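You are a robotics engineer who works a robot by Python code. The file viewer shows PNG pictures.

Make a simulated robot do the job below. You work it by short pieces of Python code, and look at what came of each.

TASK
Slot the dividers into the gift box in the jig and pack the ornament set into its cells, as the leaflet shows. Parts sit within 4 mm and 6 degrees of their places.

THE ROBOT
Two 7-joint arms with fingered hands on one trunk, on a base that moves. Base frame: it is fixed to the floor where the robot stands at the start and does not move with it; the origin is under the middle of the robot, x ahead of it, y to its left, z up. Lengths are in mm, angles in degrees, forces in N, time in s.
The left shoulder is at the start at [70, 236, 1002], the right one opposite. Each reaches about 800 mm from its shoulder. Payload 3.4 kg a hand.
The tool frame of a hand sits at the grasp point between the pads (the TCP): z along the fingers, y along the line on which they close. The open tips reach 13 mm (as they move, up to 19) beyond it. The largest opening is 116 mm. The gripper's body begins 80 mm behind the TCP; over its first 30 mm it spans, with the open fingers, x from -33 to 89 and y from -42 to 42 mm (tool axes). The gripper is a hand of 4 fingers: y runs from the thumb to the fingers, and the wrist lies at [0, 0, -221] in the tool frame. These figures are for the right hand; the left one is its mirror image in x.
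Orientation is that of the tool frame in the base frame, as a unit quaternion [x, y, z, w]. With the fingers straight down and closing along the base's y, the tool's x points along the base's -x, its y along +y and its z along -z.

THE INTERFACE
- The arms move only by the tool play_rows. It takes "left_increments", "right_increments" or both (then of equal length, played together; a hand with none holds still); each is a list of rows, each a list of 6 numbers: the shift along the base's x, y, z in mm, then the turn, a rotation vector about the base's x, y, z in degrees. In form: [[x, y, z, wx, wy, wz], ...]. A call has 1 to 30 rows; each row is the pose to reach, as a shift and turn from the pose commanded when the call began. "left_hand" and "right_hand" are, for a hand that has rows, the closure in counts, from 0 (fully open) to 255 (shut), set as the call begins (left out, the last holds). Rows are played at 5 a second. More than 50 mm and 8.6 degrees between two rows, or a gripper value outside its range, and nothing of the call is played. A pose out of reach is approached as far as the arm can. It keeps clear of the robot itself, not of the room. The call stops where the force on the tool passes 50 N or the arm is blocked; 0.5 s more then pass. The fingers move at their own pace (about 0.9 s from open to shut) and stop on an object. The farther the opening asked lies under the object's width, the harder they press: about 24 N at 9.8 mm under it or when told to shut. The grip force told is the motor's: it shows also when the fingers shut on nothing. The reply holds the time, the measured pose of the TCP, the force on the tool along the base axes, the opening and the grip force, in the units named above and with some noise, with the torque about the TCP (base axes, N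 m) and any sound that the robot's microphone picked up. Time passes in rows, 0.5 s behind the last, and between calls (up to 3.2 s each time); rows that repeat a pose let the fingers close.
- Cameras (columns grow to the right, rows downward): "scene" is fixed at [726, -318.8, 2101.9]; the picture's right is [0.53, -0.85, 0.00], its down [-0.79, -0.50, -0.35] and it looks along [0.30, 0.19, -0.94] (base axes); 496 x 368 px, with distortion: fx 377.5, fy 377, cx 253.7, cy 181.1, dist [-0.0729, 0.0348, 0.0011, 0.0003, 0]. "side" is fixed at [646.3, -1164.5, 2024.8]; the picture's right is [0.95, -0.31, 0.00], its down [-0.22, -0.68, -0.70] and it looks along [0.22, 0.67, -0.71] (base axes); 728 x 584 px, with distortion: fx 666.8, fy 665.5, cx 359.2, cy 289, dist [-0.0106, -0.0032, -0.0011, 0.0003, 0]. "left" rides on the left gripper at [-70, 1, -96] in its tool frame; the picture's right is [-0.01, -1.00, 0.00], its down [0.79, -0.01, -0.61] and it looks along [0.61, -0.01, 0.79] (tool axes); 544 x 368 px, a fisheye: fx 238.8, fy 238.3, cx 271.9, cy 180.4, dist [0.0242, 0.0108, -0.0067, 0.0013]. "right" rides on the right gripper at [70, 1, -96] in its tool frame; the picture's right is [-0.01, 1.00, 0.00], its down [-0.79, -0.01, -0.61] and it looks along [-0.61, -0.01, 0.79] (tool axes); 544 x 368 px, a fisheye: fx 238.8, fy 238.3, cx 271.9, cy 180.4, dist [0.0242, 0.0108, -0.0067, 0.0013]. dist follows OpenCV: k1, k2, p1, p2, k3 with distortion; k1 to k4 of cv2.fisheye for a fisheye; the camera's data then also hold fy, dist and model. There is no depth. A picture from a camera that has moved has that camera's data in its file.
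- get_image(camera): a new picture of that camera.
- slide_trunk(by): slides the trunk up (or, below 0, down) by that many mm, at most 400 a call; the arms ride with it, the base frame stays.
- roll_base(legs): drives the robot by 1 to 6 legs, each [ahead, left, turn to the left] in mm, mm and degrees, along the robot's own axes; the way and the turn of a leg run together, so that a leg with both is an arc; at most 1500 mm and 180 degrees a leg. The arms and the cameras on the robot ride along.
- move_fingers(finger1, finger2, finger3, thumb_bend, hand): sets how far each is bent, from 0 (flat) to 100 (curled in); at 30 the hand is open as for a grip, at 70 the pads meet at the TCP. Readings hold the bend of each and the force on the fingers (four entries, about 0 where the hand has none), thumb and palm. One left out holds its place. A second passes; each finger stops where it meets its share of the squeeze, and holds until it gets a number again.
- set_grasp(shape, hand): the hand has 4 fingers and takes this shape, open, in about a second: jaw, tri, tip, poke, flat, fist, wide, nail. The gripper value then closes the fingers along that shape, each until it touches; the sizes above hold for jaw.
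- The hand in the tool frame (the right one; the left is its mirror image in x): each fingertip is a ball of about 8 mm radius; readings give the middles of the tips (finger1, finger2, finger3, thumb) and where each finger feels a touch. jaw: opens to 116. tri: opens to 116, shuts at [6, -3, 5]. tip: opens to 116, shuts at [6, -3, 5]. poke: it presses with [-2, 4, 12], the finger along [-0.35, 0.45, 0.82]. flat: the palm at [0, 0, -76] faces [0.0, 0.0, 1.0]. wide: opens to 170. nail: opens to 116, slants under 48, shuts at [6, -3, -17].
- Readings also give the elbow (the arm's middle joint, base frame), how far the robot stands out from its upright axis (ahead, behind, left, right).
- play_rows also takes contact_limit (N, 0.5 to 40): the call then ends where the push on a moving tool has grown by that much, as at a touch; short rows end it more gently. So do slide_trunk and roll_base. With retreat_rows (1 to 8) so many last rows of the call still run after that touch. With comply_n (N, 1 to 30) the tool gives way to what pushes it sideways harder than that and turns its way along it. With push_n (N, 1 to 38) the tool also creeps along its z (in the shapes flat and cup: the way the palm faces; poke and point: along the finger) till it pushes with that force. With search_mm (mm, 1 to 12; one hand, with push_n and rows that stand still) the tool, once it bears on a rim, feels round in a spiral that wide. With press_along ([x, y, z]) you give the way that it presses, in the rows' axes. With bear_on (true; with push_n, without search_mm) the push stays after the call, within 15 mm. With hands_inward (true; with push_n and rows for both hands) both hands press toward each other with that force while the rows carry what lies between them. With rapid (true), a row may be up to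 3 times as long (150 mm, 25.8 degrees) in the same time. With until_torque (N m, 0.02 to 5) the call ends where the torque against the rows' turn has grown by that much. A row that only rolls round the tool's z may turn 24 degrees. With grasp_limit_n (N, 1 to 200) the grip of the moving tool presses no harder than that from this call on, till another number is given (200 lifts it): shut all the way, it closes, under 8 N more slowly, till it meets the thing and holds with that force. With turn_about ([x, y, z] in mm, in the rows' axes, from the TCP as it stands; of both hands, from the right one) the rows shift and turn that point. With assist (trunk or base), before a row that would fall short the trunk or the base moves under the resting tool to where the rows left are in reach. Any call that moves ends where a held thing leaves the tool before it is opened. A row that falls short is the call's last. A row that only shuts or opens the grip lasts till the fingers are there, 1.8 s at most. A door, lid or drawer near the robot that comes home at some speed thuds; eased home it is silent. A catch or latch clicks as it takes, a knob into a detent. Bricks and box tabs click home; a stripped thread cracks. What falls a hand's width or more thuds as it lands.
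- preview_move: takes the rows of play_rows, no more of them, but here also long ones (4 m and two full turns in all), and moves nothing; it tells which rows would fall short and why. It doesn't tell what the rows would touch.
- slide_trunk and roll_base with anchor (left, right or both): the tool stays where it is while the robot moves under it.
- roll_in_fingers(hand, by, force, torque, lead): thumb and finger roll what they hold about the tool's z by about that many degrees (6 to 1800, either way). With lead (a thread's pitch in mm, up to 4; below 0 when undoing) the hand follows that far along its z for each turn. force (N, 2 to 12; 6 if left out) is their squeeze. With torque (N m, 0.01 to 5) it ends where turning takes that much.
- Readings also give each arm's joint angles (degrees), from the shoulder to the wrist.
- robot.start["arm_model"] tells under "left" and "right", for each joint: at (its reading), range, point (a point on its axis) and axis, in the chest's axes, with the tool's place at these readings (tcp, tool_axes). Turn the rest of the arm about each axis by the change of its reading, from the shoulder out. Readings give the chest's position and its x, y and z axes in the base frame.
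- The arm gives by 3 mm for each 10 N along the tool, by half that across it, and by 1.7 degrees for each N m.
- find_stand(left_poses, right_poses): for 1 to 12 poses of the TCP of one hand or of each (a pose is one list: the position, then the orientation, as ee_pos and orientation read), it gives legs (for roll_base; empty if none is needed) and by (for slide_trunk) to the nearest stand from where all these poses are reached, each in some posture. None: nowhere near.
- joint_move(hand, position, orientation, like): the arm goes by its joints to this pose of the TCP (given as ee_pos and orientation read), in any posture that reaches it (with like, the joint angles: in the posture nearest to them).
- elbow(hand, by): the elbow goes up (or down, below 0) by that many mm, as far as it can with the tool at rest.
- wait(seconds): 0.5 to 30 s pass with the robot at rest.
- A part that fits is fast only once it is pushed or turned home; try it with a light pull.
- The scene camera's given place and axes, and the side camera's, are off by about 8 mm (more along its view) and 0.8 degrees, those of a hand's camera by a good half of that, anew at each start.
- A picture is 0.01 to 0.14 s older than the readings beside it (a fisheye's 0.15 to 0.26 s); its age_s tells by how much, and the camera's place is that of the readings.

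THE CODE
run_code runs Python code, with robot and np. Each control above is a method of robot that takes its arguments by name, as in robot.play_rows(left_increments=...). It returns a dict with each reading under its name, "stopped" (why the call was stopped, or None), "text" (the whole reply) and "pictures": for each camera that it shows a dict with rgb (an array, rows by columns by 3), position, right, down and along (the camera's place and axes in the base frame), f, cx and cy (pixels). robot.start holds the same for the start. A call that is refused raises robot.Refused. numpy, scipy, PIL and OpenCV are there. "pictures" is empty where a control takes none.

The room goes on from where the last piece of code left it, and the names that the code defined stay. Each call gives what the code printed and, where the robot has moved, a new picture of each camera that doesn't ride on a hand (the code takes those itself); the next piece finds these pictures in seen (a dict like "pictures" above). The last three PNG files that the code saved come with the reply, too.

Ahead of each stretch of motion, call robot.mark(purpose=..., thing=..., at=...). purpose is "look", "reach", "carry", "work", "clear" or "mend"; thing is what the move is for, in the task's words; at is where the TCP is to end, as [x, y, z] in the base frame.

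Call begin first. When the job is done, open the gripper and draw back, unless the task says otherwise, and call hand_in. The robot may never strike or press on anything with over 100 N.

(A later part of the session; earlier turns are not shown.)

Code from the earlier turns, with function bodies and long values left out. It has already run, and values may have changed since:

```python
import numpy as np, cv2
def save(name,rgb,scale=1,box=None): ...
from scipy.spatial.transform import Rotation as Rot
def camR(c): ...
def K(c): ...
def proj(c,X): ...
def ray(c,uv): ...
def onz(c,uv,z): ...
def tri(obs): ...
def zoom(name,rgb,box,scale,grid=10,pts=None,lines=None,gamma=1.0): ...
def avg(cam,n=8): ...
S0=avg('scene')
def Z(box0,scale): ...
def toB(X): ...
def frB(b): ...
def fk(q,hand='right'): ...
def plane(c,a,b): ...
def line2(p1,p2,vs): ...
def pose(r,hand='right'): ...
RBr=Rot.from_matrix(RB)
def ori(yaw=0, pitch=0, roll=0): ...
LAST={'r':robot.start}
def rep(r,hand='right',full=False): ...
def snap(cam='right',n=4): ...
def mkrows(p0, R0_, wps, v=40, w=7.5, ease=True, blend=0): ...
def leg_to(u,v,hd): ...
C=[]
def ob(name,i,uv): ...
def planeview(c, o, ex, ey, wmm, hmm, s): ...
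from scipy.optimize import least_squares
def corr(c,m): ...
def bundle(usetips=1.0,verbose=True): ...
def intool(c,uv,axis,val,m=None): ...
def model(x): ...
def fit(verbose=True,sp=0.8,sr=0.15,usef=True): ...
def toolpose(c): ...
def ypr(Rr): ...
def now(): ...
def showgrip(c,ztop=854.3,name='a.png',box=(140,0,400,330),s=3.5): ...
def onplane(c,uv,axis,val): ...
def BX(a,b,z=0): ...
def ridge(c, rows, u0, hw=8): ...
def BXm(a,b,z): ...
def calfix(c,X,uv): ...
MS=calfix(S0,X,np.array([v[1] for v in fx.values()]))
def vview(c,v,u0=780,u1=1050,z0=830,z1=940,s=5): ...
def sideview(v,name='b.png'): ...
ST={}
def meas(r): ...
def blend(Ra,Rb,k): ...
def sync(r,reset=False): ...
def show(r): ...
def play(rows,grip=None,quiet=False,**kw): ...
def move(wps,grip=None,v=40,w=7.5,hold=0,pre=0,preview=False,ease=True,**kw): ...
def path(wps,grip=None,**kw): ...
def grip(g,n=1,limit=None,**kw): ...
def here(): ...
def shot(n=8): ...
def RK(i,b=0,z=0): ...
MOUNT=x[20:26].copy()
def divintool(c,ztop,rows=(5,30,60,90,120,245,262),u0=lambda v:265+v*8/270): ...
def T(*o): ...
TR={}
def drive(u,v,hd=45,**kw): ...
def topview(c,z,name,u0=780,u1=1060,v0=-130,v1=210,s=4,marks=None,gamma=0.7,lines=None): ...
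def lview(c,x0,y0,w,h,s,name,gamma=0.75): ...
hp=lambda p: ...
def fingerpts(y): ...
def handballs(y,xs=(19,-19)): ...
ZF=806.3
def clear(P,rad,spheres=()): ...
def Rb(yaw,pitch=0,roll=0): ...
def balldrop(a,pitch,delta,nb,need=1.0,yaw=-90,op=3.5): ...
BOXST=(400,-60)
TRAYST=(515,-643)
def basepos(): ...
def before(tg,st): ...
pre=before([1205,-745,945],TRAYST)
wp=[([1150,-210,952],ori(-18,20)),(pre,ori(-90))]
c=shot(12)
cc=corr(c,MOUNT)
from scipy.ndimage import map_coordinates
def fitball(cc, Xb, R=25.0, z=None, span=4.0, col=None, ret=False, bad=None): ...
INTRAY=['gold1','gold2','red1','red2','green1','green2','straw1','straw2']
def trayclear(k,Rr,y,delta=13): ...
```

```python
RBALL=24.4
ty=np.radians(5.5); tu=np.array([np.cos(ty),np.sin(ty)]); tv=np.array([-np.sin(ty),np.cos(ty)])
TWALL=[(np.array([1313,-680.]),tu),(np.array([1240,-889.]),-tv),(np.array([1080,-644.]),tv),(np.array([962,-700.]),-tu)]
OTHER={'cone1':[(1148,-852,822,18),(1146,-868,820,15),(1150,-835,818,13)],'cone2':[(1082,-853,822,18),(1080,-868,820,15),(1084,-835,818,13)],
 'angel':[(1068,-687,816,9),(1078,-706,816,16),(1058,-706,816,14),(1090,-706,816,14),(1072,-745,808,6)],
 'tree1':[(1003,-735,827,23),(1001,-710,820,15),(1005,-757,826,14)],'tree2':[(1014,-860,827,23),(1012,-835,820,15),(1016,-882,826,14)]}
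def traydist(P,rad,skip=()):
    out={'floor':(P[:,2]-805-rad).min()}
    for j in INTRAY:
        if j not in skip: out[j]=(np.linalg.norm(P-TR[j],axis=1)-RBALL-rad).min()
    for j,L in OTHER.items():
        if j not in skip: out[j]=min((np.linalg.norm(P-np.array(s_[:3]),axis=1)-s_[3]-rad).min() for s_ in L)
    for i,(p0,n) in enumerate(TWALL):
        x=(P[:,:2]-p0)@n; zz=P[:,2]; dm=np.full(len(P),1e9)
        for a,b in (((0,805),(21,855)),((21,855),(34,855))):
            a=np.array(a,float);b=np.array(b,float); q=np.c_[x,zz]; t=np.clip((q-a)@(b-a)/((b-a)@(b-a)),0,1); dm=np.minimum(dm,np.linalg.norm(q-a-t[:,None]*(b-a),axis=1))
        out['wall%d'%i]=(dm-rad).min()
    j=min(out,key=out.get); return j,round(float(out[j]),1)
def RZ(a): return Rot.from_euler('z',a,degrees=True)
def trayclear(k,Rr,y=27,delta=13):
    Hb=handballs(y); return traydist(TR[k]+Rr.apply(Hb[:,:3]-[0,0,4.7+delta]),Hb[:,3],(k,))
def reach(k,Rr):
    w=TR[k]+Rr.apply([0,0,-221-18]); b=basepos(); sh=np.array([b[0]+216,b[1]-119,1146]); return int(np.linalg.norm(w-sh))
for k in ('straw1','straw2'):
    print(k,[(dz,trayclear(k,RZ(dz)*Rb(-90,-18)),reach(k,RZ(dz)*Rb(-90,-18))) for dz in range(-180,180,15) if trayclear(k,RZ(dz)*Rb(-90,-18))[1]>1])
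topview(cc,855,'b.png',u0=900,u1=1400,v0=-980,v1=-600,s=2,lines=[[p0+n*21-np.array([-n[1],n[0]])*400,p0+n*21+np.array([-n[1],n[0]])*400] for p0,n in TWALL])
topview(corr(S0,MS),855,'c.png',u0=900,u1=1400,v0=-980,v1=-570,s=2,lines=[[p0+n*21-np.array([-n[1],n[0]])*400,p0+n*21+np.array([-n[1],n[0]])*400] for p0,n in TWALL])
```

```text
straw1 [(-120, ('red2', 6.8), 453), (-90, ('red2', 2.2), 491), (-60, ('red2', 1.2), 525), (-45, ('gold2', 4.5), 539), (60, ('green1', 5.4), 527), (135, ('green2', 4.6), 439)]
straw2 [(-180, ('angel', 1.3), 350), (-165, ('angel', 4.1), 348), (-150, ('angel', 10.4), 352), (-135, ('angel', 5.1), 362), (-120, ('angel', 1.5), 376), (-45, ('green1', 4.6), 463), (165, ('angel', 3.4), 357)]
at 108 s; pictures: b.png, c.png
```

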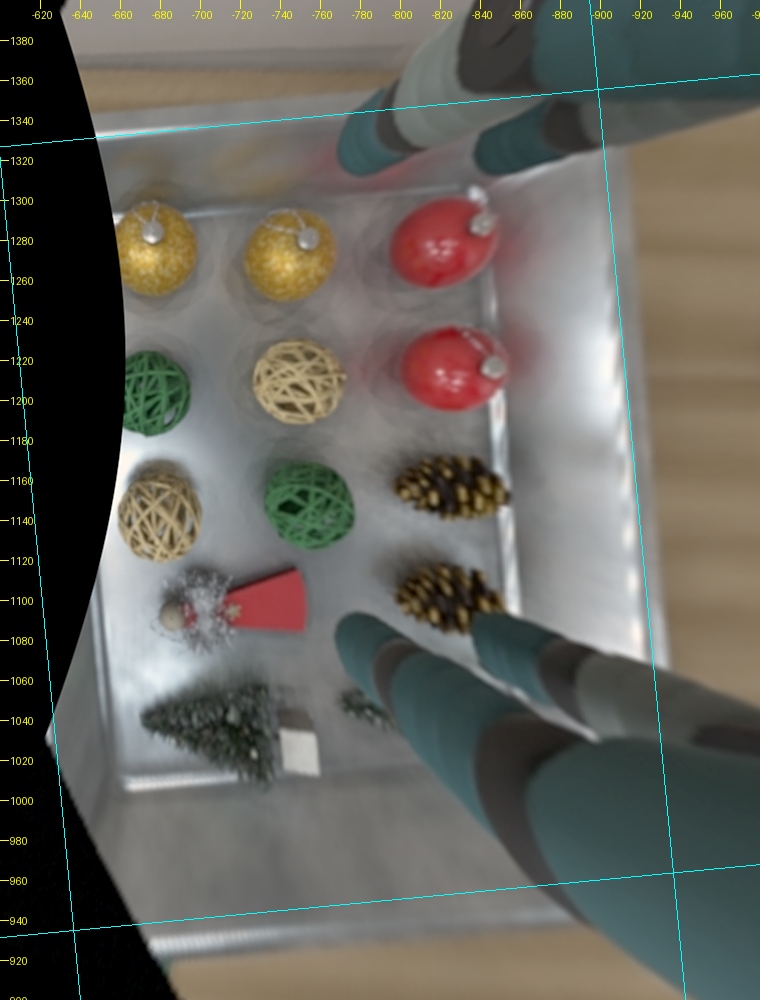

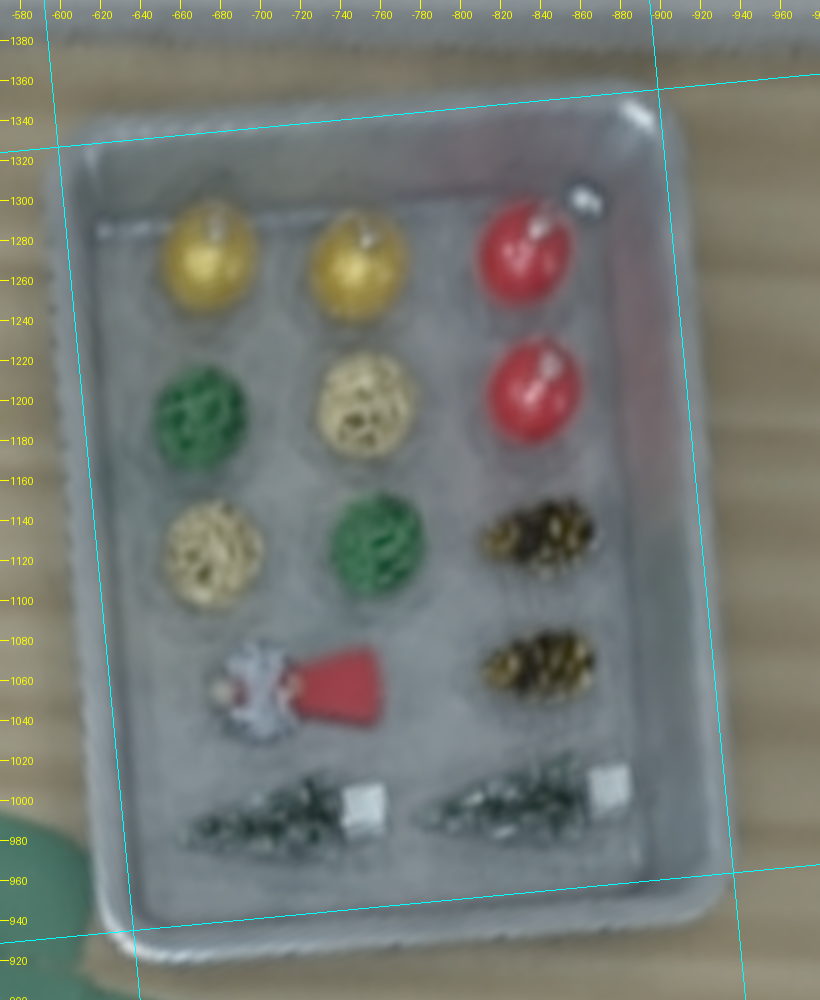

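```python
TWALL[1]=(np.array([1240,-880.]),-tv); TWALL[2]=(np.array([1080,-648.]),tv)
print([(dz,trayclear('straw1',RZ(dz)*Rb(-90,-18))) for dz in (45,50,55,60,65)])
DELTA=13.0; ZB=4.7+DELTA
def W_(Rbench): return RBr*Rbench
def gy(y): return 255*(1-(2*y-16)/116)
JOB={}
def hover(k,Rp,back=30,y=28,via=None,preview=False):
    JOB.update(k=k,Rp=Rp); tg=TR[k]-Rp.apply([0,0,ZB+back])
    wp=([] if via is None else via)+[(tg,W_(Rp))]
    if preview: return move(wp,preview=True,w=8.3)
    return move(wp,grip=gy(y),w=8.3)
Rp=RZ(55)*Rb(-90,-18)
hover('straw1',Rp,preview=True)
r=hover('straw1',Rp)
```

```text
[(45, ('gold2', 0.7)), (50, ('gold2', 3.5)), (55, ('gold2', 5.9)), (60, ('green1', 5.4)), (65, ('green1', 1.9))]
9 every row is in reach
right fingertips at the last pose, as now bent (base frame): [[1361.0, -381.0, 850.0], [1396.0, -395.0, 850.0], [1350.0, -511.0, 891.0], [1314.0, -497.0, 891.0]]
t 110.4 stop None | est [1217.3 -744.4  876.1] [-33.58, -10.24, -15.13] meas [1217.3 -744.1  876.3] F [ 0.3  0.  -0.8] M [0.0, 0.02, -0.01] gap 39.1 grip 0.2 ff [0.1, 0.0, 0.0, 0.0, 0.0, 0.0]
   tips [[19.2, 28.3, 4.8], [-19.0, 27.6, 4.8], [-19.1, -26.7, 5.0], [19.4, -27.7, 5.2]] q [96.8, 65.3, -113.4, 58.7, 95.5, -94.0, -18.8] chest 1145.1 base [ 514.8 -645.2] 44.0
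at 110 s; pictures: scene, side
```

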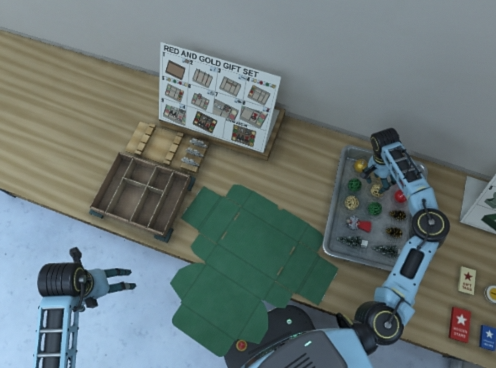

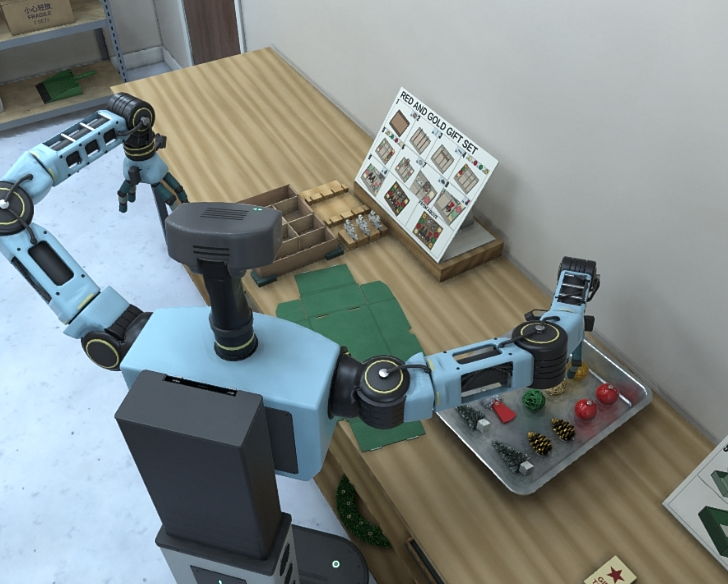

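```python
def lookball(k,name='a.png',z=829.6,show_=True):
    c=shot(6); cc=corr(c,MOUNT); X,e=fitball(cc,TR[k],z=z,ret=True); X2=fitball(cc,X,R=RBALL)
    print('   shift',X-TR[k],'in tool',c['R'].inv().apply(frB(X)-c['p']))
    if show_: zoom(name,c['rgb'],(130,20,410,290),2.6,grid=0,gamma=0.8,pts=e)
    return X
X=lookball('straw1')
```

```text
shot 26
   ball [1208.5 -754.7  829.6] R 24.1 inliers 80 of 83
   ball [1209.  -755.6  827.9] R 24.4 inliers 82 of 84
   shift [-0.6  2.8 -0.4] in tool [ 1.4  1.7 48.4]
at 110 s; pictures: a.png
```

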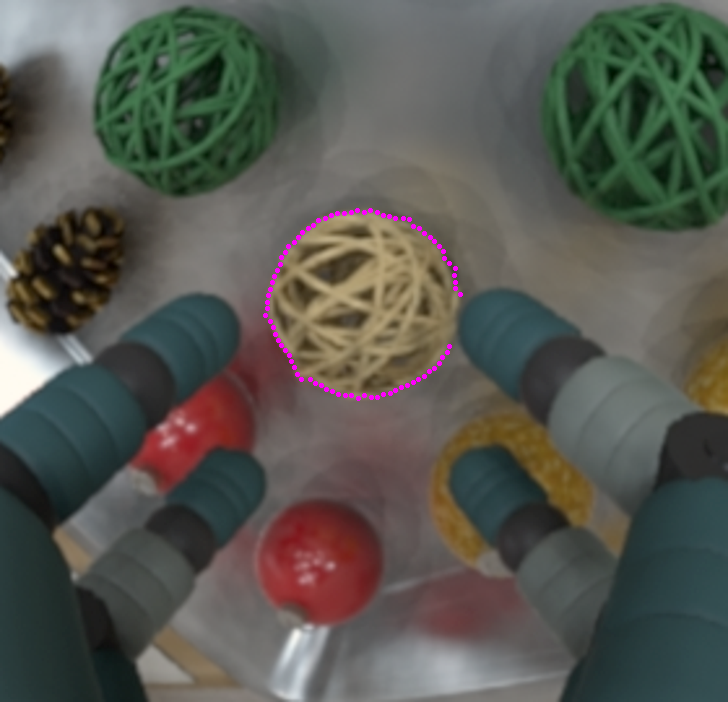

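```python
def take(X,limit=4):
    k=JOB['k']; Rp=JOB['Rp']; TR[k]=np.array(X,float); tg=TR[k]-Rp.apply([0,0,ZB])
    off=ST['cp']-ST['p']   # commanded less estimated: keep the picture's frame
    tg=tg+toB(off)*0.7; ax=Rp.apply([0,0,1])
    r=path([(tg-ax*d,W_(Rp)) for d in (18,9,3,0)])
    r=grip(255,2,limit=limit); print('   touch',r['right_touch']); return r
r=take([1208.7,-755.1,829.2])
```

```text
t 111.7 stop None | est [1211.6 -751.1  845.7] [-33.7, -10.11, -14.85] meas [1211.5 -751.2  845.6] F [-0.3 -0.1 -0.2] M [-0.0, -0.01, 0.01] gap 39.0 grip 0.1 ff [0.0, 0.0, 0.0, 0.0, 0.0, 0.0]
   tips [[19.2, 28.3, 4.8], [-19.0, 27.6, 4.8], [-18.9, -28.1, 5.1], [19.4, -27.7, 5.2]] q [93.0, 66.5, -113.3, 60.3, 95.7, -89.7, -18.1] chest 1145.1 base [ 514.8 -645.2] 44.0
t 113.3 stop None | est [1210.8 -750.2  847.3] [-33.69, -10.07, -14.85] meas [1210.3 -749.8  847.6] F [ 0.3 -1.1  2.4] M [-0.01, -0.02, 0.0] gap 18.4 grip 3.4 ff [2.5, 3.1, 4.0, 0.0, 2.6, 0.1]
   tips [[18.6, 15.4, 4.5], [-19.0, 18.3, 4.7], [-18.6, -17.7, 4.8], [19.5, -16.4, 4.1]] q [93.1, 66.5, -113.2, 60.3, 95.7, -89.9, -18.1] chest 1145.1 base [ 514.8 -645.2] 44.0
   touch [[14.8, 12.5, 9.2], [-16.2, 14.9, 8.7], [-15.9, -14.0, 7.7], [14.1, -15.7, 11.9]]
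at 113 s; pictures: scene, side
```

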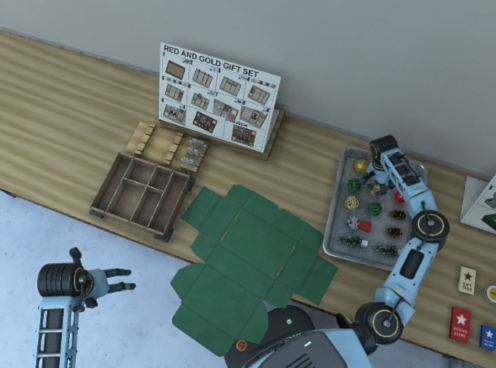

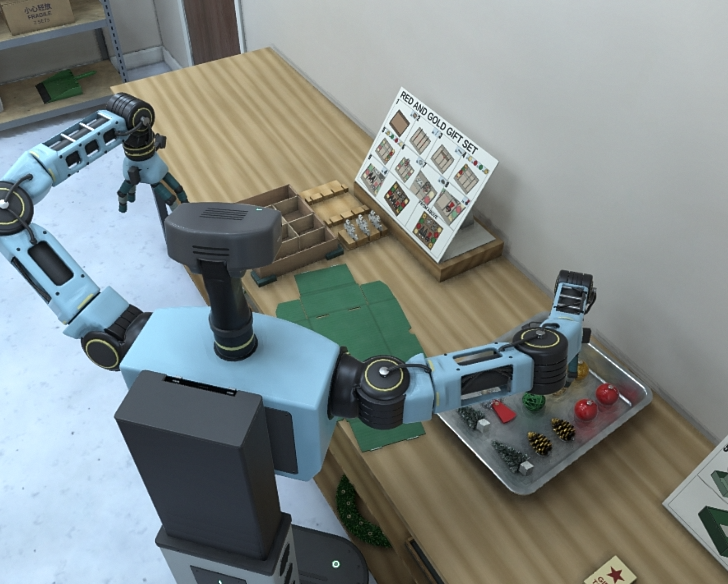

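```python
X=lookball('straw1')
```

```text
shot 27
   ball [1207.6 -755.7  829.6] R 24.6 inliers 43 of 49
   ball [1207.4 -755.1  830.4] R 24.4 inliers 43 of 49
   shift [-1.1 -0.6  0.4] in tool [-0.6 -0.6 18.7]
at 113 s; pictures: a.png
```

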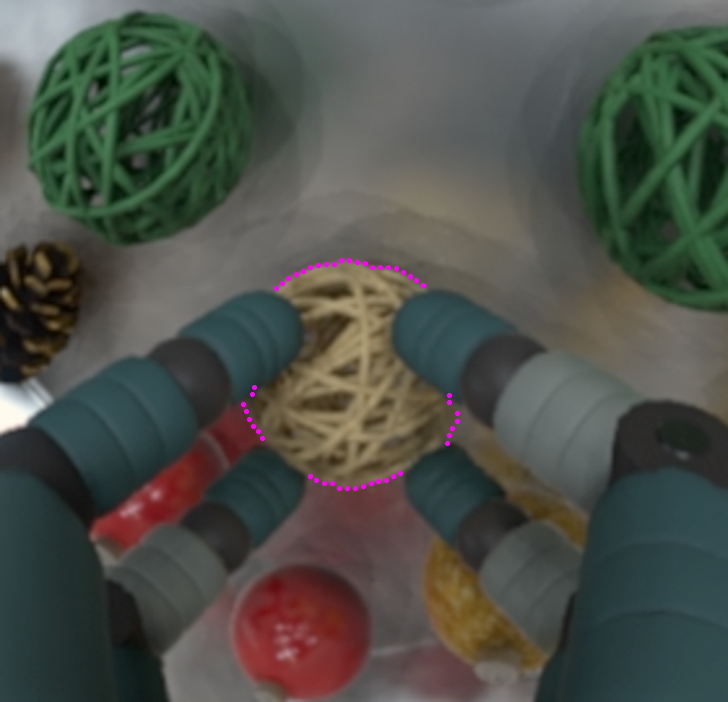

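```python
def BXc(a,b,z=0):
    q=RZ(BOX[2]).apply([a,b,0]); return np.array([BOX[0]+q[0],BOX[1]+q[1],z])
BOX=np.array([916.6,40.5,0.0])
robot.mark(purpose='carry',thing='straw ball, left column',at=frB(BXc(-75,112.4,860)).tolist())
h=here(); ax=JOB['Rp'].apply([0,0,1])
r=path([(h-ax*d,ST['cR']) for d in (4,12,26)])
print(r['right_touch'])
```

```text
t 114.5 stop stopped in row 3 (right hand): the held thing left the tool; the commanded pose is now the measured one | est [1214.3 -747.8  857.2] [-33.71, -10.12, -14.8] meas [1214.3 -747.8  857.2] F [ 0.6 -1.  -0.5] M [0.01, 0.04, -0.02] gap 13.2 grip 4.1 ff [0.0, 0.1, 0.1, 0.1, 0.1, 0.1]
   tips [[19.6, 9.4, 2.6], [-18.6, 11.5, 1.9], [-19.6, -10.0, 2.8], [18.6, -11.3, 3.5]] q [93.6, 66.2, -111.9, 59.5, 95.1, -91.5, -18.5] chest 1145.1 base [ 514.8 -645.2] 44.0
   >> stopped in row 3 (right hand): the held thing left the tool; the commanded pose is now the measured one
Traceback (most recent call last):
  File "code81", line 8, in <module>
    print(r['right_touch'])
          ~^^^^^^^^^^^^^^^
KeyError: 'right_touch'
at 115 s; pictures: scene, side
```

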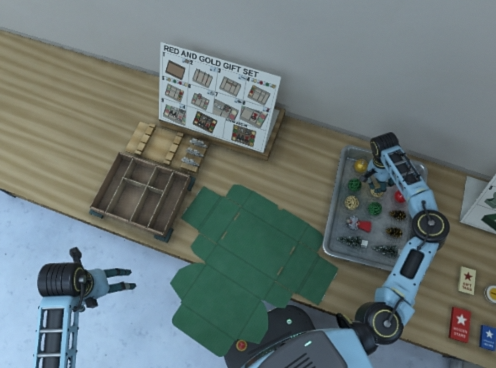

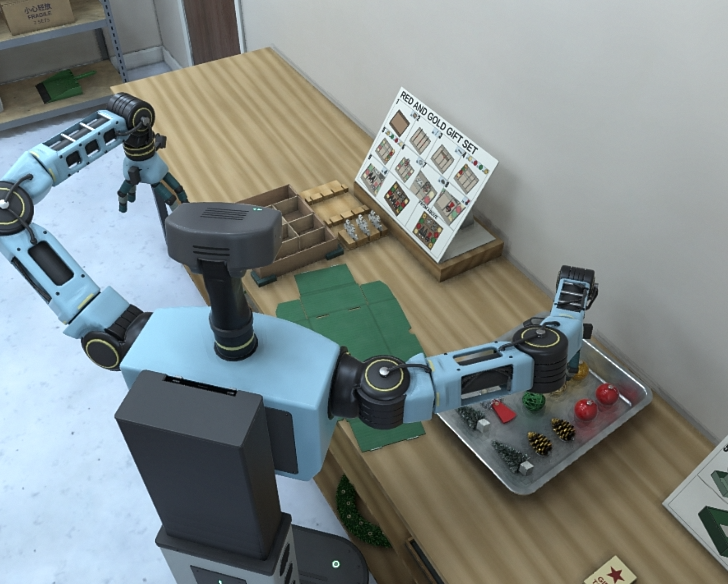

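```python
def heldball(name='a.png',show_=False):
    c=shot(6); cc=corr(c,MOUNT); g=toB(c['p']+c['R'].apply([0,0,18.5]))
    X,e=fitball(cc,g,R=RBALL,ret=True); t=c['R'].inv().apply(frB(X)-c['p']); print('   held in tool',t)
    if show_: zoom(name,c['rgb'],(170,60,370,240),3,grid=0,gamma=0.8,pts=e)
    return t
t=heldball(show_=True)
```

```text
shot 28
   ball [1218.8 -765.6  819.1] R 24.4 inliers 10 of 13
   held in tool [-13.9   0.2  40. ]
at 115 s; pictures: a.png
```

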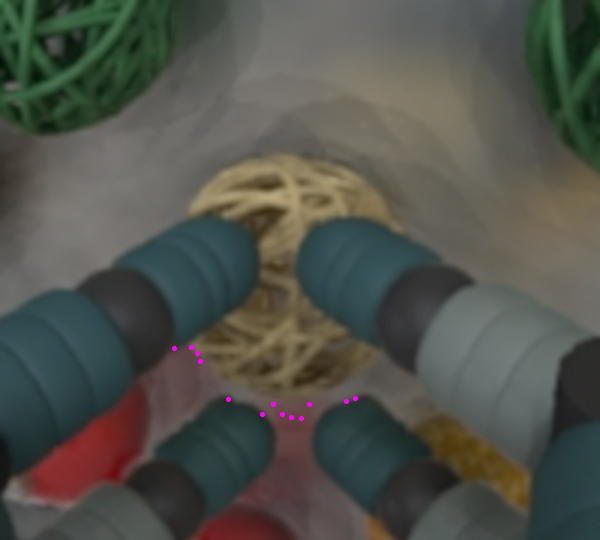

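```python
RBALL=24.2
def balldrop(a,pitch,delta,nb,need=0.8,yaw=-90,yop=None):
    y=np.sqrt(32.2**2-19**2-delta**2)+0.5; Hb=handballs(y); Rr=Rb(yaw,pitch)
    for h in np.arange(0,35,0.5):
        P=np.array([a,112.3,ZF+24.2+h])+Rr.apply(Hb[:,:3]-[0,0,4.7+delta])
        if clear(P,Hb[:,3],[np.array([x,112.3,ZF+24.2,24.2]) for x in nb])>=need: return float(h)
for delta in (4,7,9):
    print('delta',delta,'end ball',[(p,balldrop(80,p,delta,[])) for p in (0,15,18,20,22,25,30)],'with nb',[(p,balldrop(80,p,delta,[27])) for p in (15,20)],'mid',balldrop(27,0,delta,[81,-27]),balldrop(27,0,delta,[81,-27],need=0))
c=C[-1]; cc=corr(c,MOUNT); X=fitball(cc,[1208,-755.5,829.2],z=829.2)
Hb=handballs(30); print([(dl,traydist(X+JOB['Rp'].apply(Hb[:,:3]-[0,0,4.7+dl]),Hb[:,3],('straw1',))) for dl in (5,7,9)])
Hb=handballs(27.5); print([(dl,traydist(X+JOB['Rp'].apply(Hb[:,:3]-[0,0,4.7+dl]),Hb[:,3],('straw1',))) for dl in (5,7,9)])
```

```text
delta 4 end ball [(0, 30.5), (15, 23.0), (18, 21.5), (20, 20.5), (22, 20.0), (25, 23.0), (30, 27.0)] with nb [(15, 23.0), (20, 20.5)] mid 1.5 0.0
delta 7 end ball [(0, 27.0), (15, 19.5), (18, 18.0), (20, 16.5), (22, 17.5), (25, 20.5), (30, 24.5)] with nb [(15, 19.5), (20, 16.5)] mid 0.0 0.0
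delta 9 end ball [(0, 25.0), (15, 17.0), (18, 14.5), (20, 14.0), (22, 16.0), (25, 18.5), (30, 23.0)] with nb [(15, 17.0), (20, 14.0)] mid 0.0 0.0
   ball [1211.8 -752.6  829.2] R 25.0 inliers 10 of 18
[(5, ('green1', 3.6)), (7, ('green1', 4.2)), (9, ('gold2', 4.7))]
[(5, ('green1', 3.8)), (7, ('green1', 4.5)), (9, ('gold2', 5.0))]
at 115 s; pictures: none, as the robot has not moved
```

```python
DELTA=6.5; ZB=4.7+DELTA
robot.mark(purpose='mend',thing='straw ball in the tray',at=frB(TR['straw1']-JOB['Rp'].apply([0,0,ZB])).tolist())
r=grip(gy(30),1)
```

```text
t 115.7 stop None | est [1214.2 -747.7  857.2] [-33.7, -10.14, -14.85] meas [1214.1 -747.7  857.2] F [ 0.3 -0.6  0.9] M [-0.0, -0.02, 0.01] gap 42.7 grip 0.1 ff [0.0, 0.0, 0.0, 0.0, 0.1, 0.0]
   tips [[19.3, 29.7, 5.6], [-18.7, 29.4, 4.7], [-20.0, -30.3, 4.2], [19.0, -31.0, 5.2]] q [93.6, 66.2, -112.0, 59.6, 95.1, -91.5, -18.5] chest 1145.1 base [ 514.8 -645.2] 44.0
at 116 s; pictures: scene, side
```

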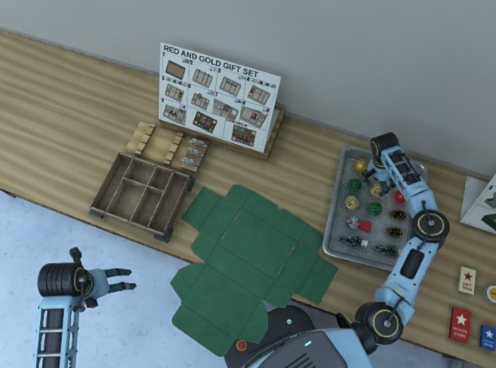

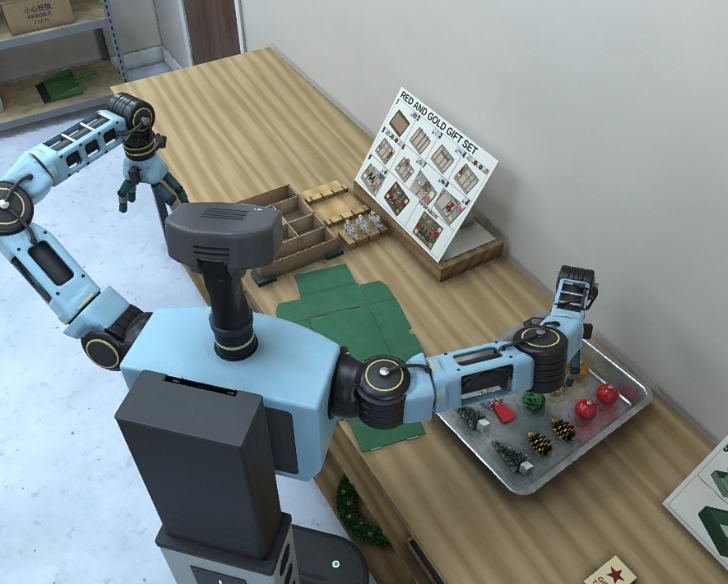

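```python
X=lookball('straw1',z=829.2)
```

```text
shot 29
   ball [1208.  -755.   829.2] R 24.5 inliers 77 of 85
   ball [1207.6 -753.9  830.7] R 24.2 inliers 79 of 86
   shift [-0.7  0.1  0. ] in tool [ 0.9 -0.4 29.5]
at 116 s; pictures: a.png
```

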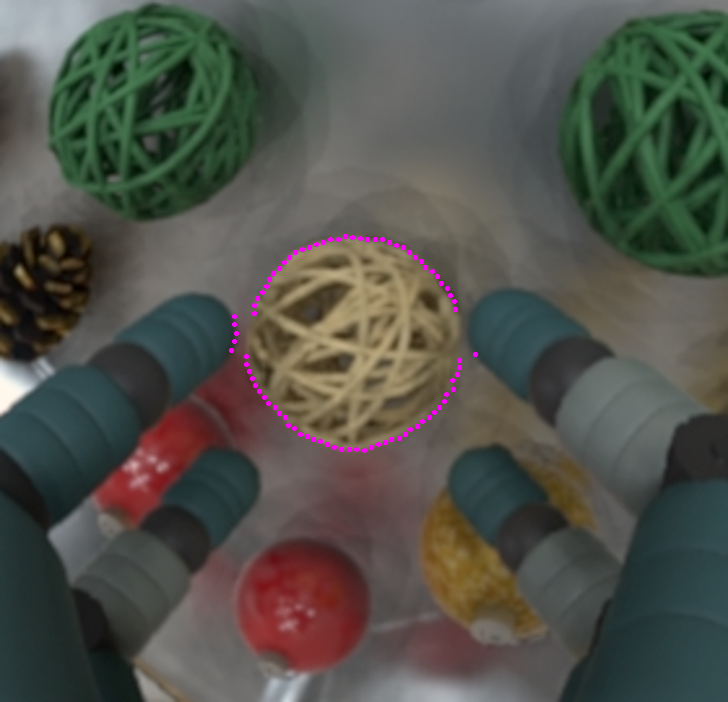

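```python
def take(X,limit=6,ds=(18,9,3,0)):
    k=JOB['k']; Rp=JOB['Rp']; TR[k]=np.array(X,float); tg=TR[k]-Rp.apply([0,0,ZB])
    tg=tg+toB(ST['cp']-ST['p'])*0.7; ax=Rp.apply([0,0,1])
    r=path([(tg-ax*d,W_(Rp)) for d in ds],quiet=True)
    r=grip(255,2,limit=limit); print('   touch',r.get('right_touch')); return r
DELTA=6.0; ZB=4.7+DELTA
r=take([1208,-755,829.2],ds=(10,3,0))
robot.mark(purpose='carry',thing='straw ball, left column',at=frB(BXc(-77,112.4,857)).tolist())
h=here(); ax=JOB['Rp'].apply([0,0,1])
r=path([(h-ax*d,ST['cR']) for d in (4,12,26)]); print(r.get('right_touch'))
```

```text
t 118.0 stop None | est [1211.  -751.9  838.9] [-33.69, -10.1, -14.87] meas [1211.3 -751.8  838.9] F [-0.3  0.5 -0.5] M [-0.01, -0.02, -0.01] gap 27.9 grip 4.6 ff [5.2, 5.3, 5.3, 0.1, 4.9, 0.0]
   tips [[19.1, 20.8, 4.2], [-19.6, 22.0, 3.9], [-19.1, -22.8, 5.2], [19.5, -19.9, 4.2]] q [91.2, 66.5, -111.9, 59.9, 95.3, -89.1, -18.3] chest 1145.1 base [ 514.8 -645.2] 44.0
   touch [[13.1, 18.3, 6.2], [-15.2, 18.3, 6.2], [-16.7, -18.5, 7.2], [15.1, -16.1, 5.1]]
t 119.3 stop None | est [1215.7 -745.5  864.9] [-33.71, -10.08, -14.78] meas [1216.  -745.6  865.4] F [-0.8 -1.1 -0.5] M [-0.03, 0.01, 0.02] gap 27.7 grip 4.7 ff [4.9, 4.6, 4.9, 0.0, 3.6, 0.0]
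   tips [[19.1, 20.8, 4.2], [-18.5, 21.6, 5.3], [-19.0, -22.1, 4.2], [19.5, -21.4, 3.9]] q [93.8, 66.0, -110.4, 59.4, 94.4, -93.0, -18.4] chest 1145.1 base [ 514.8 -645.2] 44.0
[[13.8, 18.1, 5.6], [-15.1, 18.7, 6.0], [-16.5, -17.9, 7.3], [15.2, -16.0, 4.7]]
at 119 s; pictures: scene, side
```

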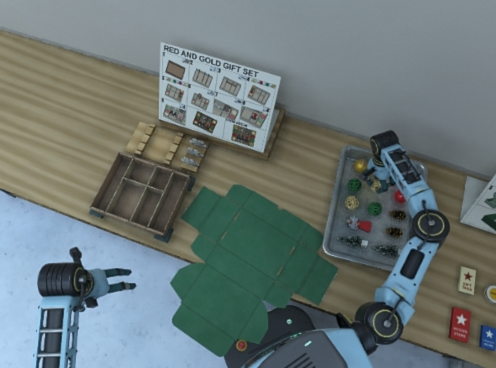

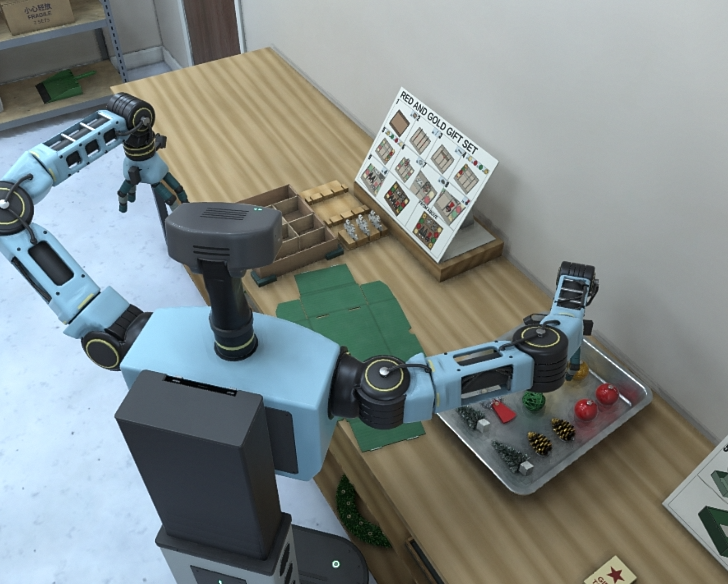

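```python
def heldball(name='a.png',show_=False):
    c=shot(6); cc=corr(c,MOUNT); g=toB(c['p']+c['R'].apply([0,0,ZB]))
    X,e=fitball(cc,g,R=RBALL,ret=True); t=c['R'].inv().apply(frB(X)-c['p']); print('   held in tool',t)
    if show_: zoom(name,c['rgb'],(170,60,370,260),3,grid=0,gamma=0.8,pts=e)
    return t
t=heldball(show_=True)
```

```text
shot 30
   ball [1213.1 -747.1  857.6] R 24.2 inliers 42 of 53
   held in tool [ 1.3 -0.5  7.8]
at 119 s; pictures: a.png
```

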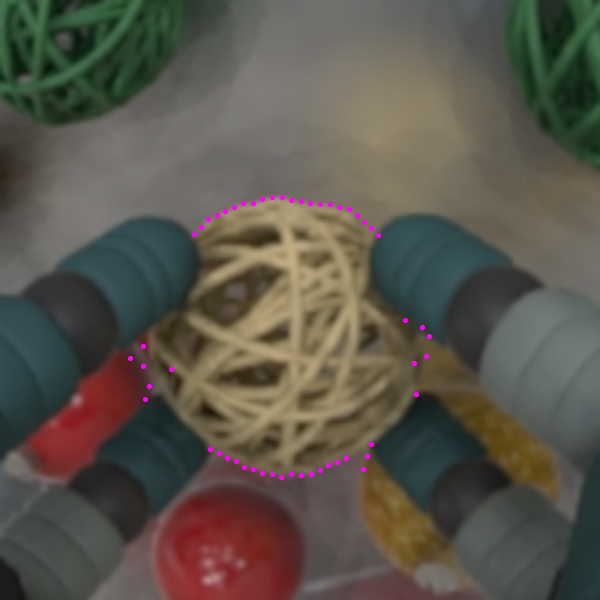

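```python
def tobox(a,b,Rq,zc=900,off=None,lift=None,preview=False):
    off=np.array([0,0,ZB]) if off is None else np.array(off,float)
    tg=BXc(a,b,zc)-Rq.apply(off); pre=before(tg,BOXST); h=here()
    wp=([] if lift is None else lift)+[([h[0]+(pre[0]-h[0])*0.08,h[1]+(pre[1]-h[1])*0.08,max(pre[2],h[2])+4],None),(pre,W_(Rq))]
    if preview: return move(wp,preview=True,w=8.3,v=46)
    r=move(wp,w=8.3,v=46,quiet=True)
    if r['stopped'] or np.linalg.norm(toB(ST['m'])-pre)>6: show(r); raise SystemExit('short')
    return drive(*BOXST)
Rq=Rb(-90,-18); JOB['Rq']=Rq
tobox(-80,112.4,Rq,preview=True)
r=tobox(-80,112.4,Rq)
```

```text
12 every row is in reach
right fingertips at the last pose, as now bent (base frame): [[1042.0, -179.0, 899.0], [1051.0, -216.0, 898.0], [1011.0, -226.0, 913.0], [1003.0, -188.0, 912.0]]
t 126.7 stop None | est [833.7 138.6 910.7] [-89.78, -17.93, -0.1] meas [833.7 138.6 910.7] F [-0.3  0.4  0.3] M [0.03, -0.03, -0.02] gap 27.6 grip 5.8 ff [5.7, 6.3, 5.9, 0.0, 5.0, 0.0]
   tips [[19.0, 19.7, 2.7], [-19.3, 22.0, 3.2], [-18.9, -22.2, 4.7], [18.4, -20.3, 4.6]] q [98.2, 43.6, -104.9, 92.6, 113.6, -80.3, 88.9] chest 1145.9 base [393.7 -75.8] 44.2
at 127 s; pictures: scene, side
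```

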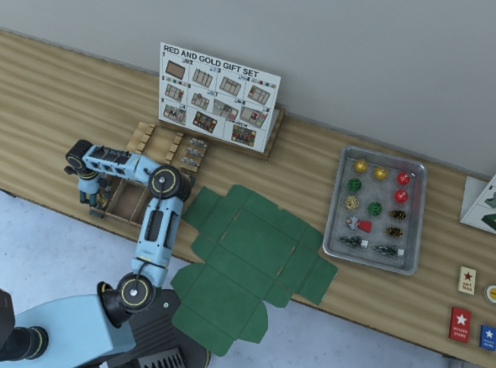

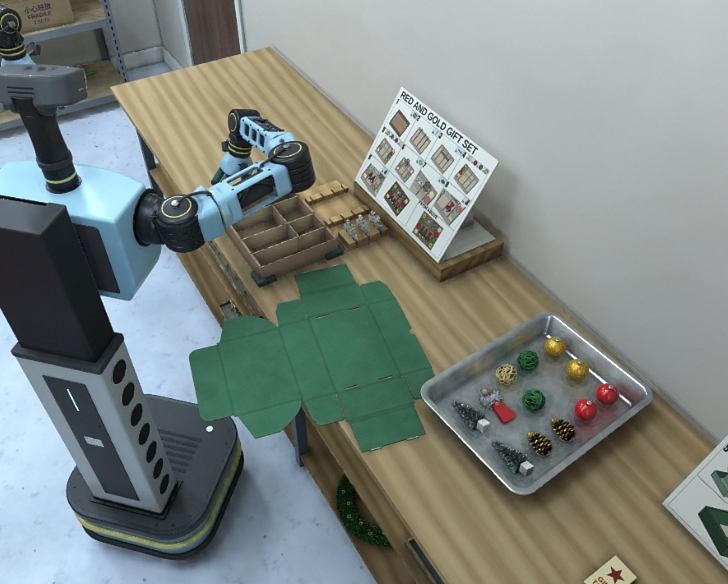

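```python
def boxlines():
    L=[[BXc(-110,g),BXc(110,g)] for g in (81.2,-14.5,-81.2)]+[[BXc(29,-81),BXc(29,81)]]
    L+=[[BXc(-108,-141.5),BXc(-108,141.5),BXc(108,141.5),BXc(108,-141.5),BXc(-108,-141.5)]]
    return L
c=shot(6); cc=corr(c,MOUNT)
topview(cc,855,'a.png',u0=780,u1=1060,v0=-130,v1=210,s=3.4,lines=boxlines())
```

```text
shot 31
at 127 s; pictures: a.png
```

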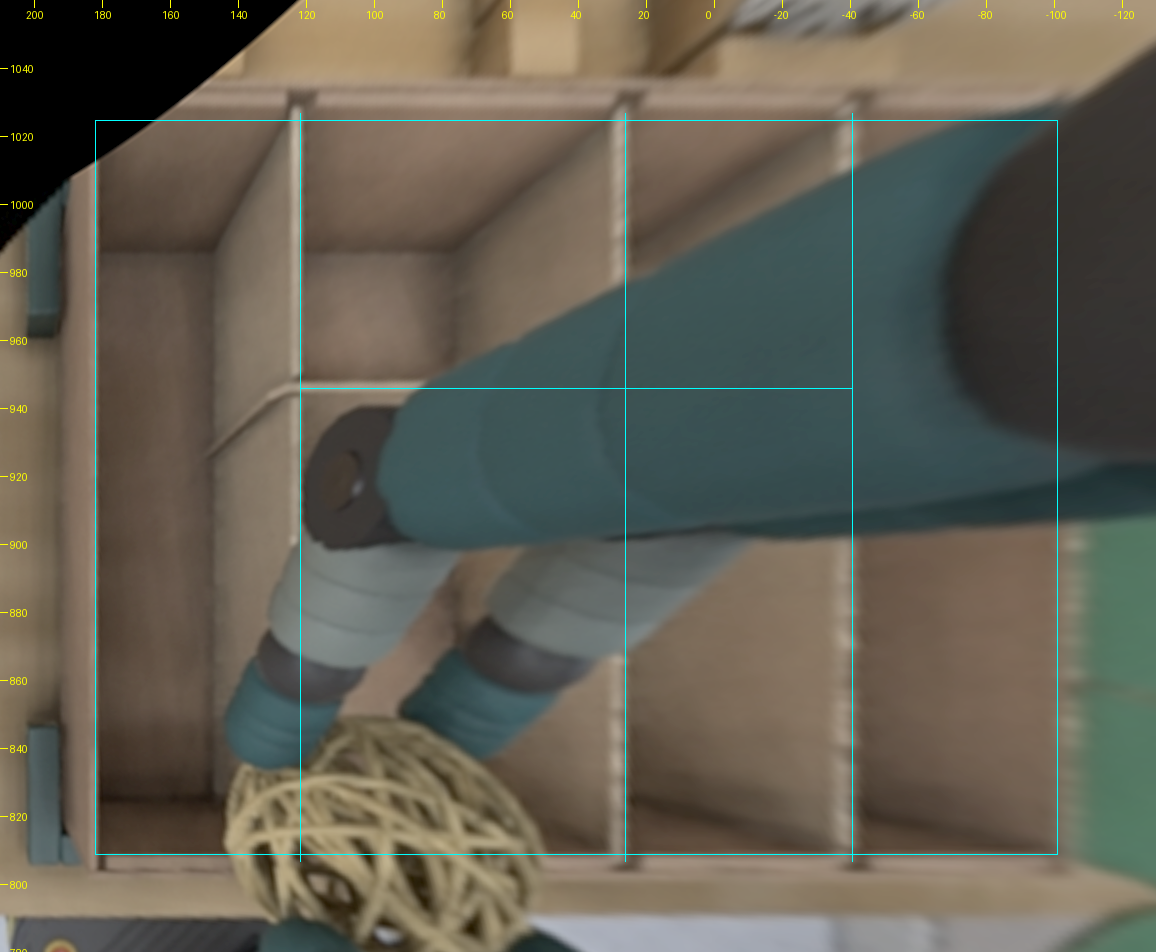

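```python
RBALL=24.7; t=heldball(); RBALL=24.2
def put(a,b,h,off,yop=26.5,cl=2.5):
    Rq=JOB['Rq']; tg=BXc(a,b,ZF+24.2+h)-Rq.apply(off)+toB(ST['cp']-ST['p'])*0.7; h0=here()
    zs=[z for z in (32,20,12,7,3,0) if tg[2]+z<h0[2]-8]
    r=path([(tg+[0,0,z],W_(Rq)) for z in zs],contact_limit=cl); return r
JOB['off']=np.array([0,-0.3,11.0])
r=put(-80,112.2,17.5,JOB['off'])
```

```text
shot 32
   ball [830.2 138.6 900.9] R 24.7 inliers 31 of 44
   held in tool [-0.  -0.4 10.4]
t 129.6 stop None | est [840.9 152.1 858.8] [-89.78, -17.96, -0.1] meas [841.  151.9 858.9] F [-0.3 -0.2 -0.5] M [-0.01, 0.0, -0.02] gap 27.6 grip 6.3 ff [5.7, 6.4, 5.8, 0.0, 5.0, 0.1]
   tips [[19.0, 19.7, 2.7], [-19.3, 22.0, 3.2], [-18.9, -22.2, 4.7], [18.4, -20.3, 4.6]] q [91.7, 39.5, -105.8, 85.9, 110.8, -76.0, 85.5] chest 1145.9 base [393.7 -75.7] 44.2
at 130 s; pictures: scene, side
```

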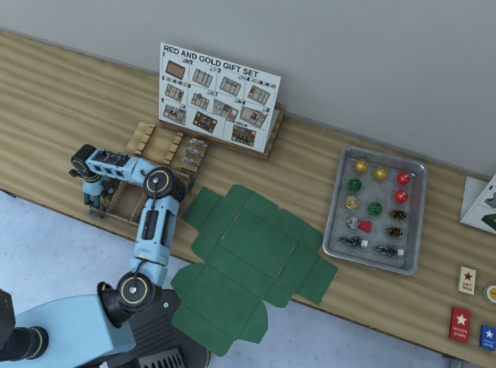

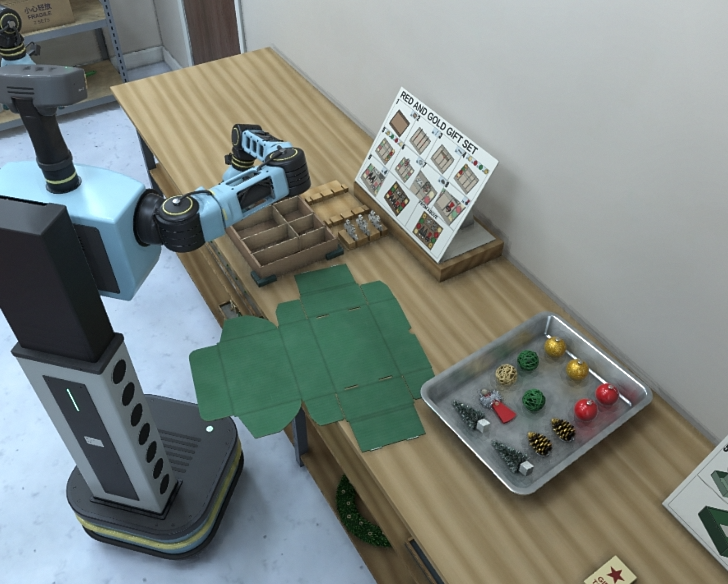

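```python
c=shot(6); cc=corr(c,MOUNT)
zoom('a.png',c['rgb'],(130,30,420,300),3.4,grid=0,gamma=0.7,lines=[proj(cc,frB([BXc(-108,b,856) for b in np.linspace(60,141,10)])),proj(cc,frB([BXc(a,141.5,856) for a in np.linspace(-108,0,10)]))])
```

```text
shot 33
at 130 s; pictures: a.png
```

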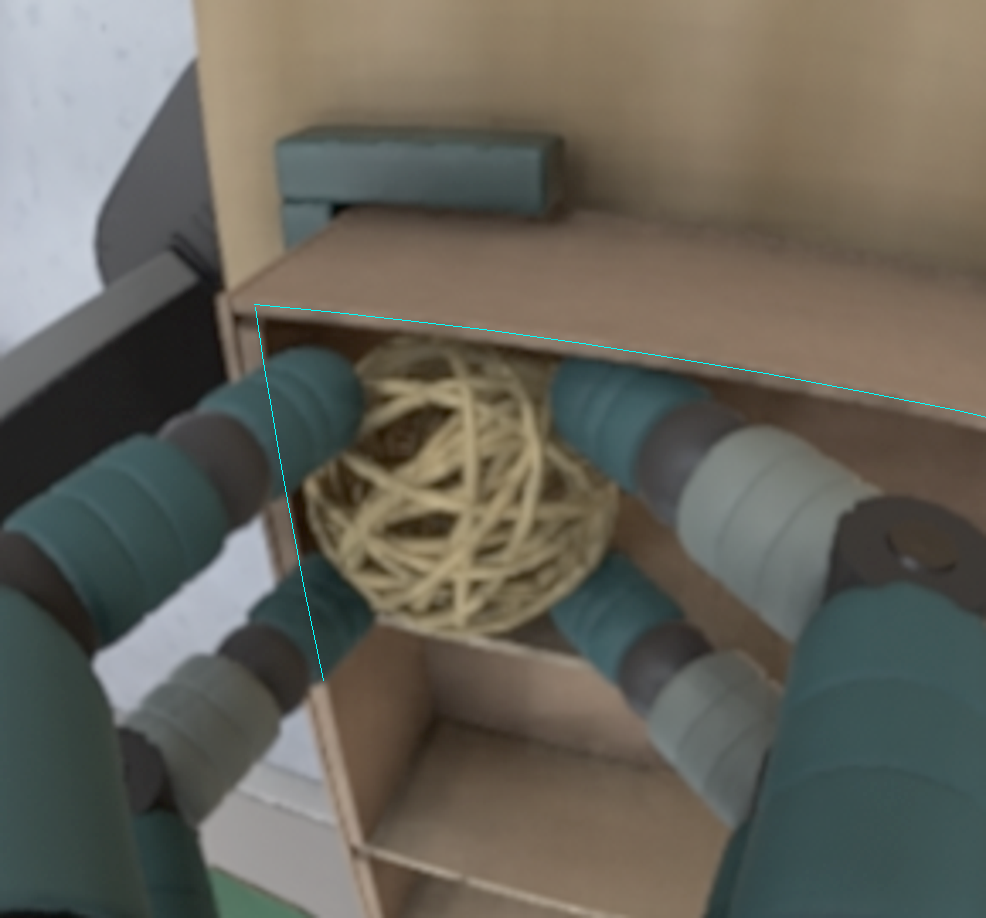

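```python
def letgo(thing,g=174,back=(6,18,36),axis=None):
    h=here(); ax=JOB['Rq'].apply([0,0,1]) if axis is None else np.array(axis,float); ax=ax+[0,0,-1]; ax/=np.linalg.norm(ax)
    robot.mark(purpose='clear',thing=thing,at=frB(h-ax*back[-1]).tolist())
    return path([(h,ST['cR'])]*3+[(h-ax*d,ST['cR']) for d in back],grip=g)
r=letgo('straw ball, left column'); INTRAY.remove('straw1')
```

```text
t 132.0 stop None | est [847.  152.7 894.1] [-89.78, -17.95, -0.09] meas [847.3 152.9 894.1] F [-0.1  1.  -0.7] M [-0.02, 0.0, -0.01] gap 37.6 grip 0.0 ff [0.0, 0.0, 0.0, 0.0, 0.0, 0.0]
   tips [[18.5, 25.9, 5.0], [-18.7, 26.4, 4.1], [-18.6, -25.7, 4.9], [18.4, -27.0, 3.9]] q [96.3, 39.9, -105.8, 85.8, 113.9, -79.5, 85.5] chest 1144.1 base [393.7 -75.7] 44.2
at 132 s; pictures: scene, side
```

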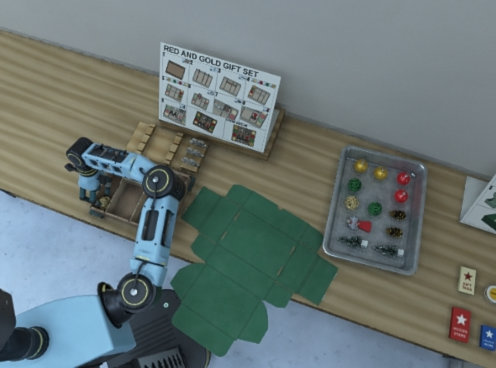

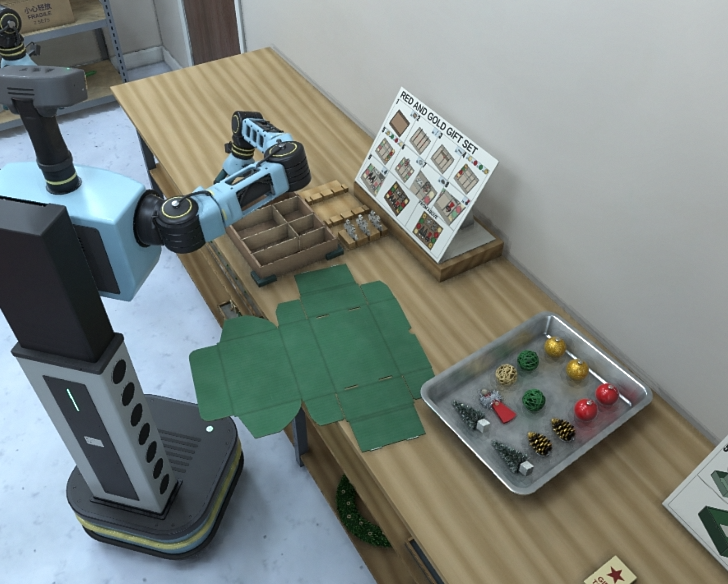

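```python
def toBox(X): return RZ(-BOX[2]).apply(np.array(X)-[BOX[0],BOX[1],0])
def wirelines(cc):
    L=[[(-108,-140.6,856),(-108,140.6,856)],[(108,-140.6,856),(108,140.6,856)],[(-108,140.6,856),(108,140.6,856)],[(-108,-140.6,856),(108,-140.6,856)],[(29,-81,853.5),(29,81,853.5)]]+[[(-108,g,853.5),(108,g,853.5)] for g in (81.2,-14.5,-81.2)]
    out=[]
    for p,q in L:
        X=frB([BXc(*(np.array(p)+(np.array(q)-np.array(p))*t)) for t in np.linspace(0,1,30)]); ok=((X-cc['position'])@cc['along']/np.linalg.norm(X-cc['position'],axis=1))>0.35
        if ok.sum()>1: out.append(proj(cc,X[ok]))
    return out
def checkball(a,b,name='a.png',box=(130,10,420,280),s=3):
    c=shot(6); cc=corr(c,MOUNT); X,e=fitball(cc,BXc(a,b,ZF+24.2),z=ZF+24.2,ret=True,span=6); print('   in box',toBox(X),'wanted',a,b)
    zoom(name,c['rgb'],box,s,grid=0,gamma=0.7,pts=e,lines=wirelines(cc)); return X
X=checkball(-81,112.4)
```

```text
shot 34
   ball [840.4 148.6 830.5] R 24.4 inliers 35 of 62
   in box [-76.2 108.1 830.5] wanted -81 112.4
at 132 s; pictures: a.png
```

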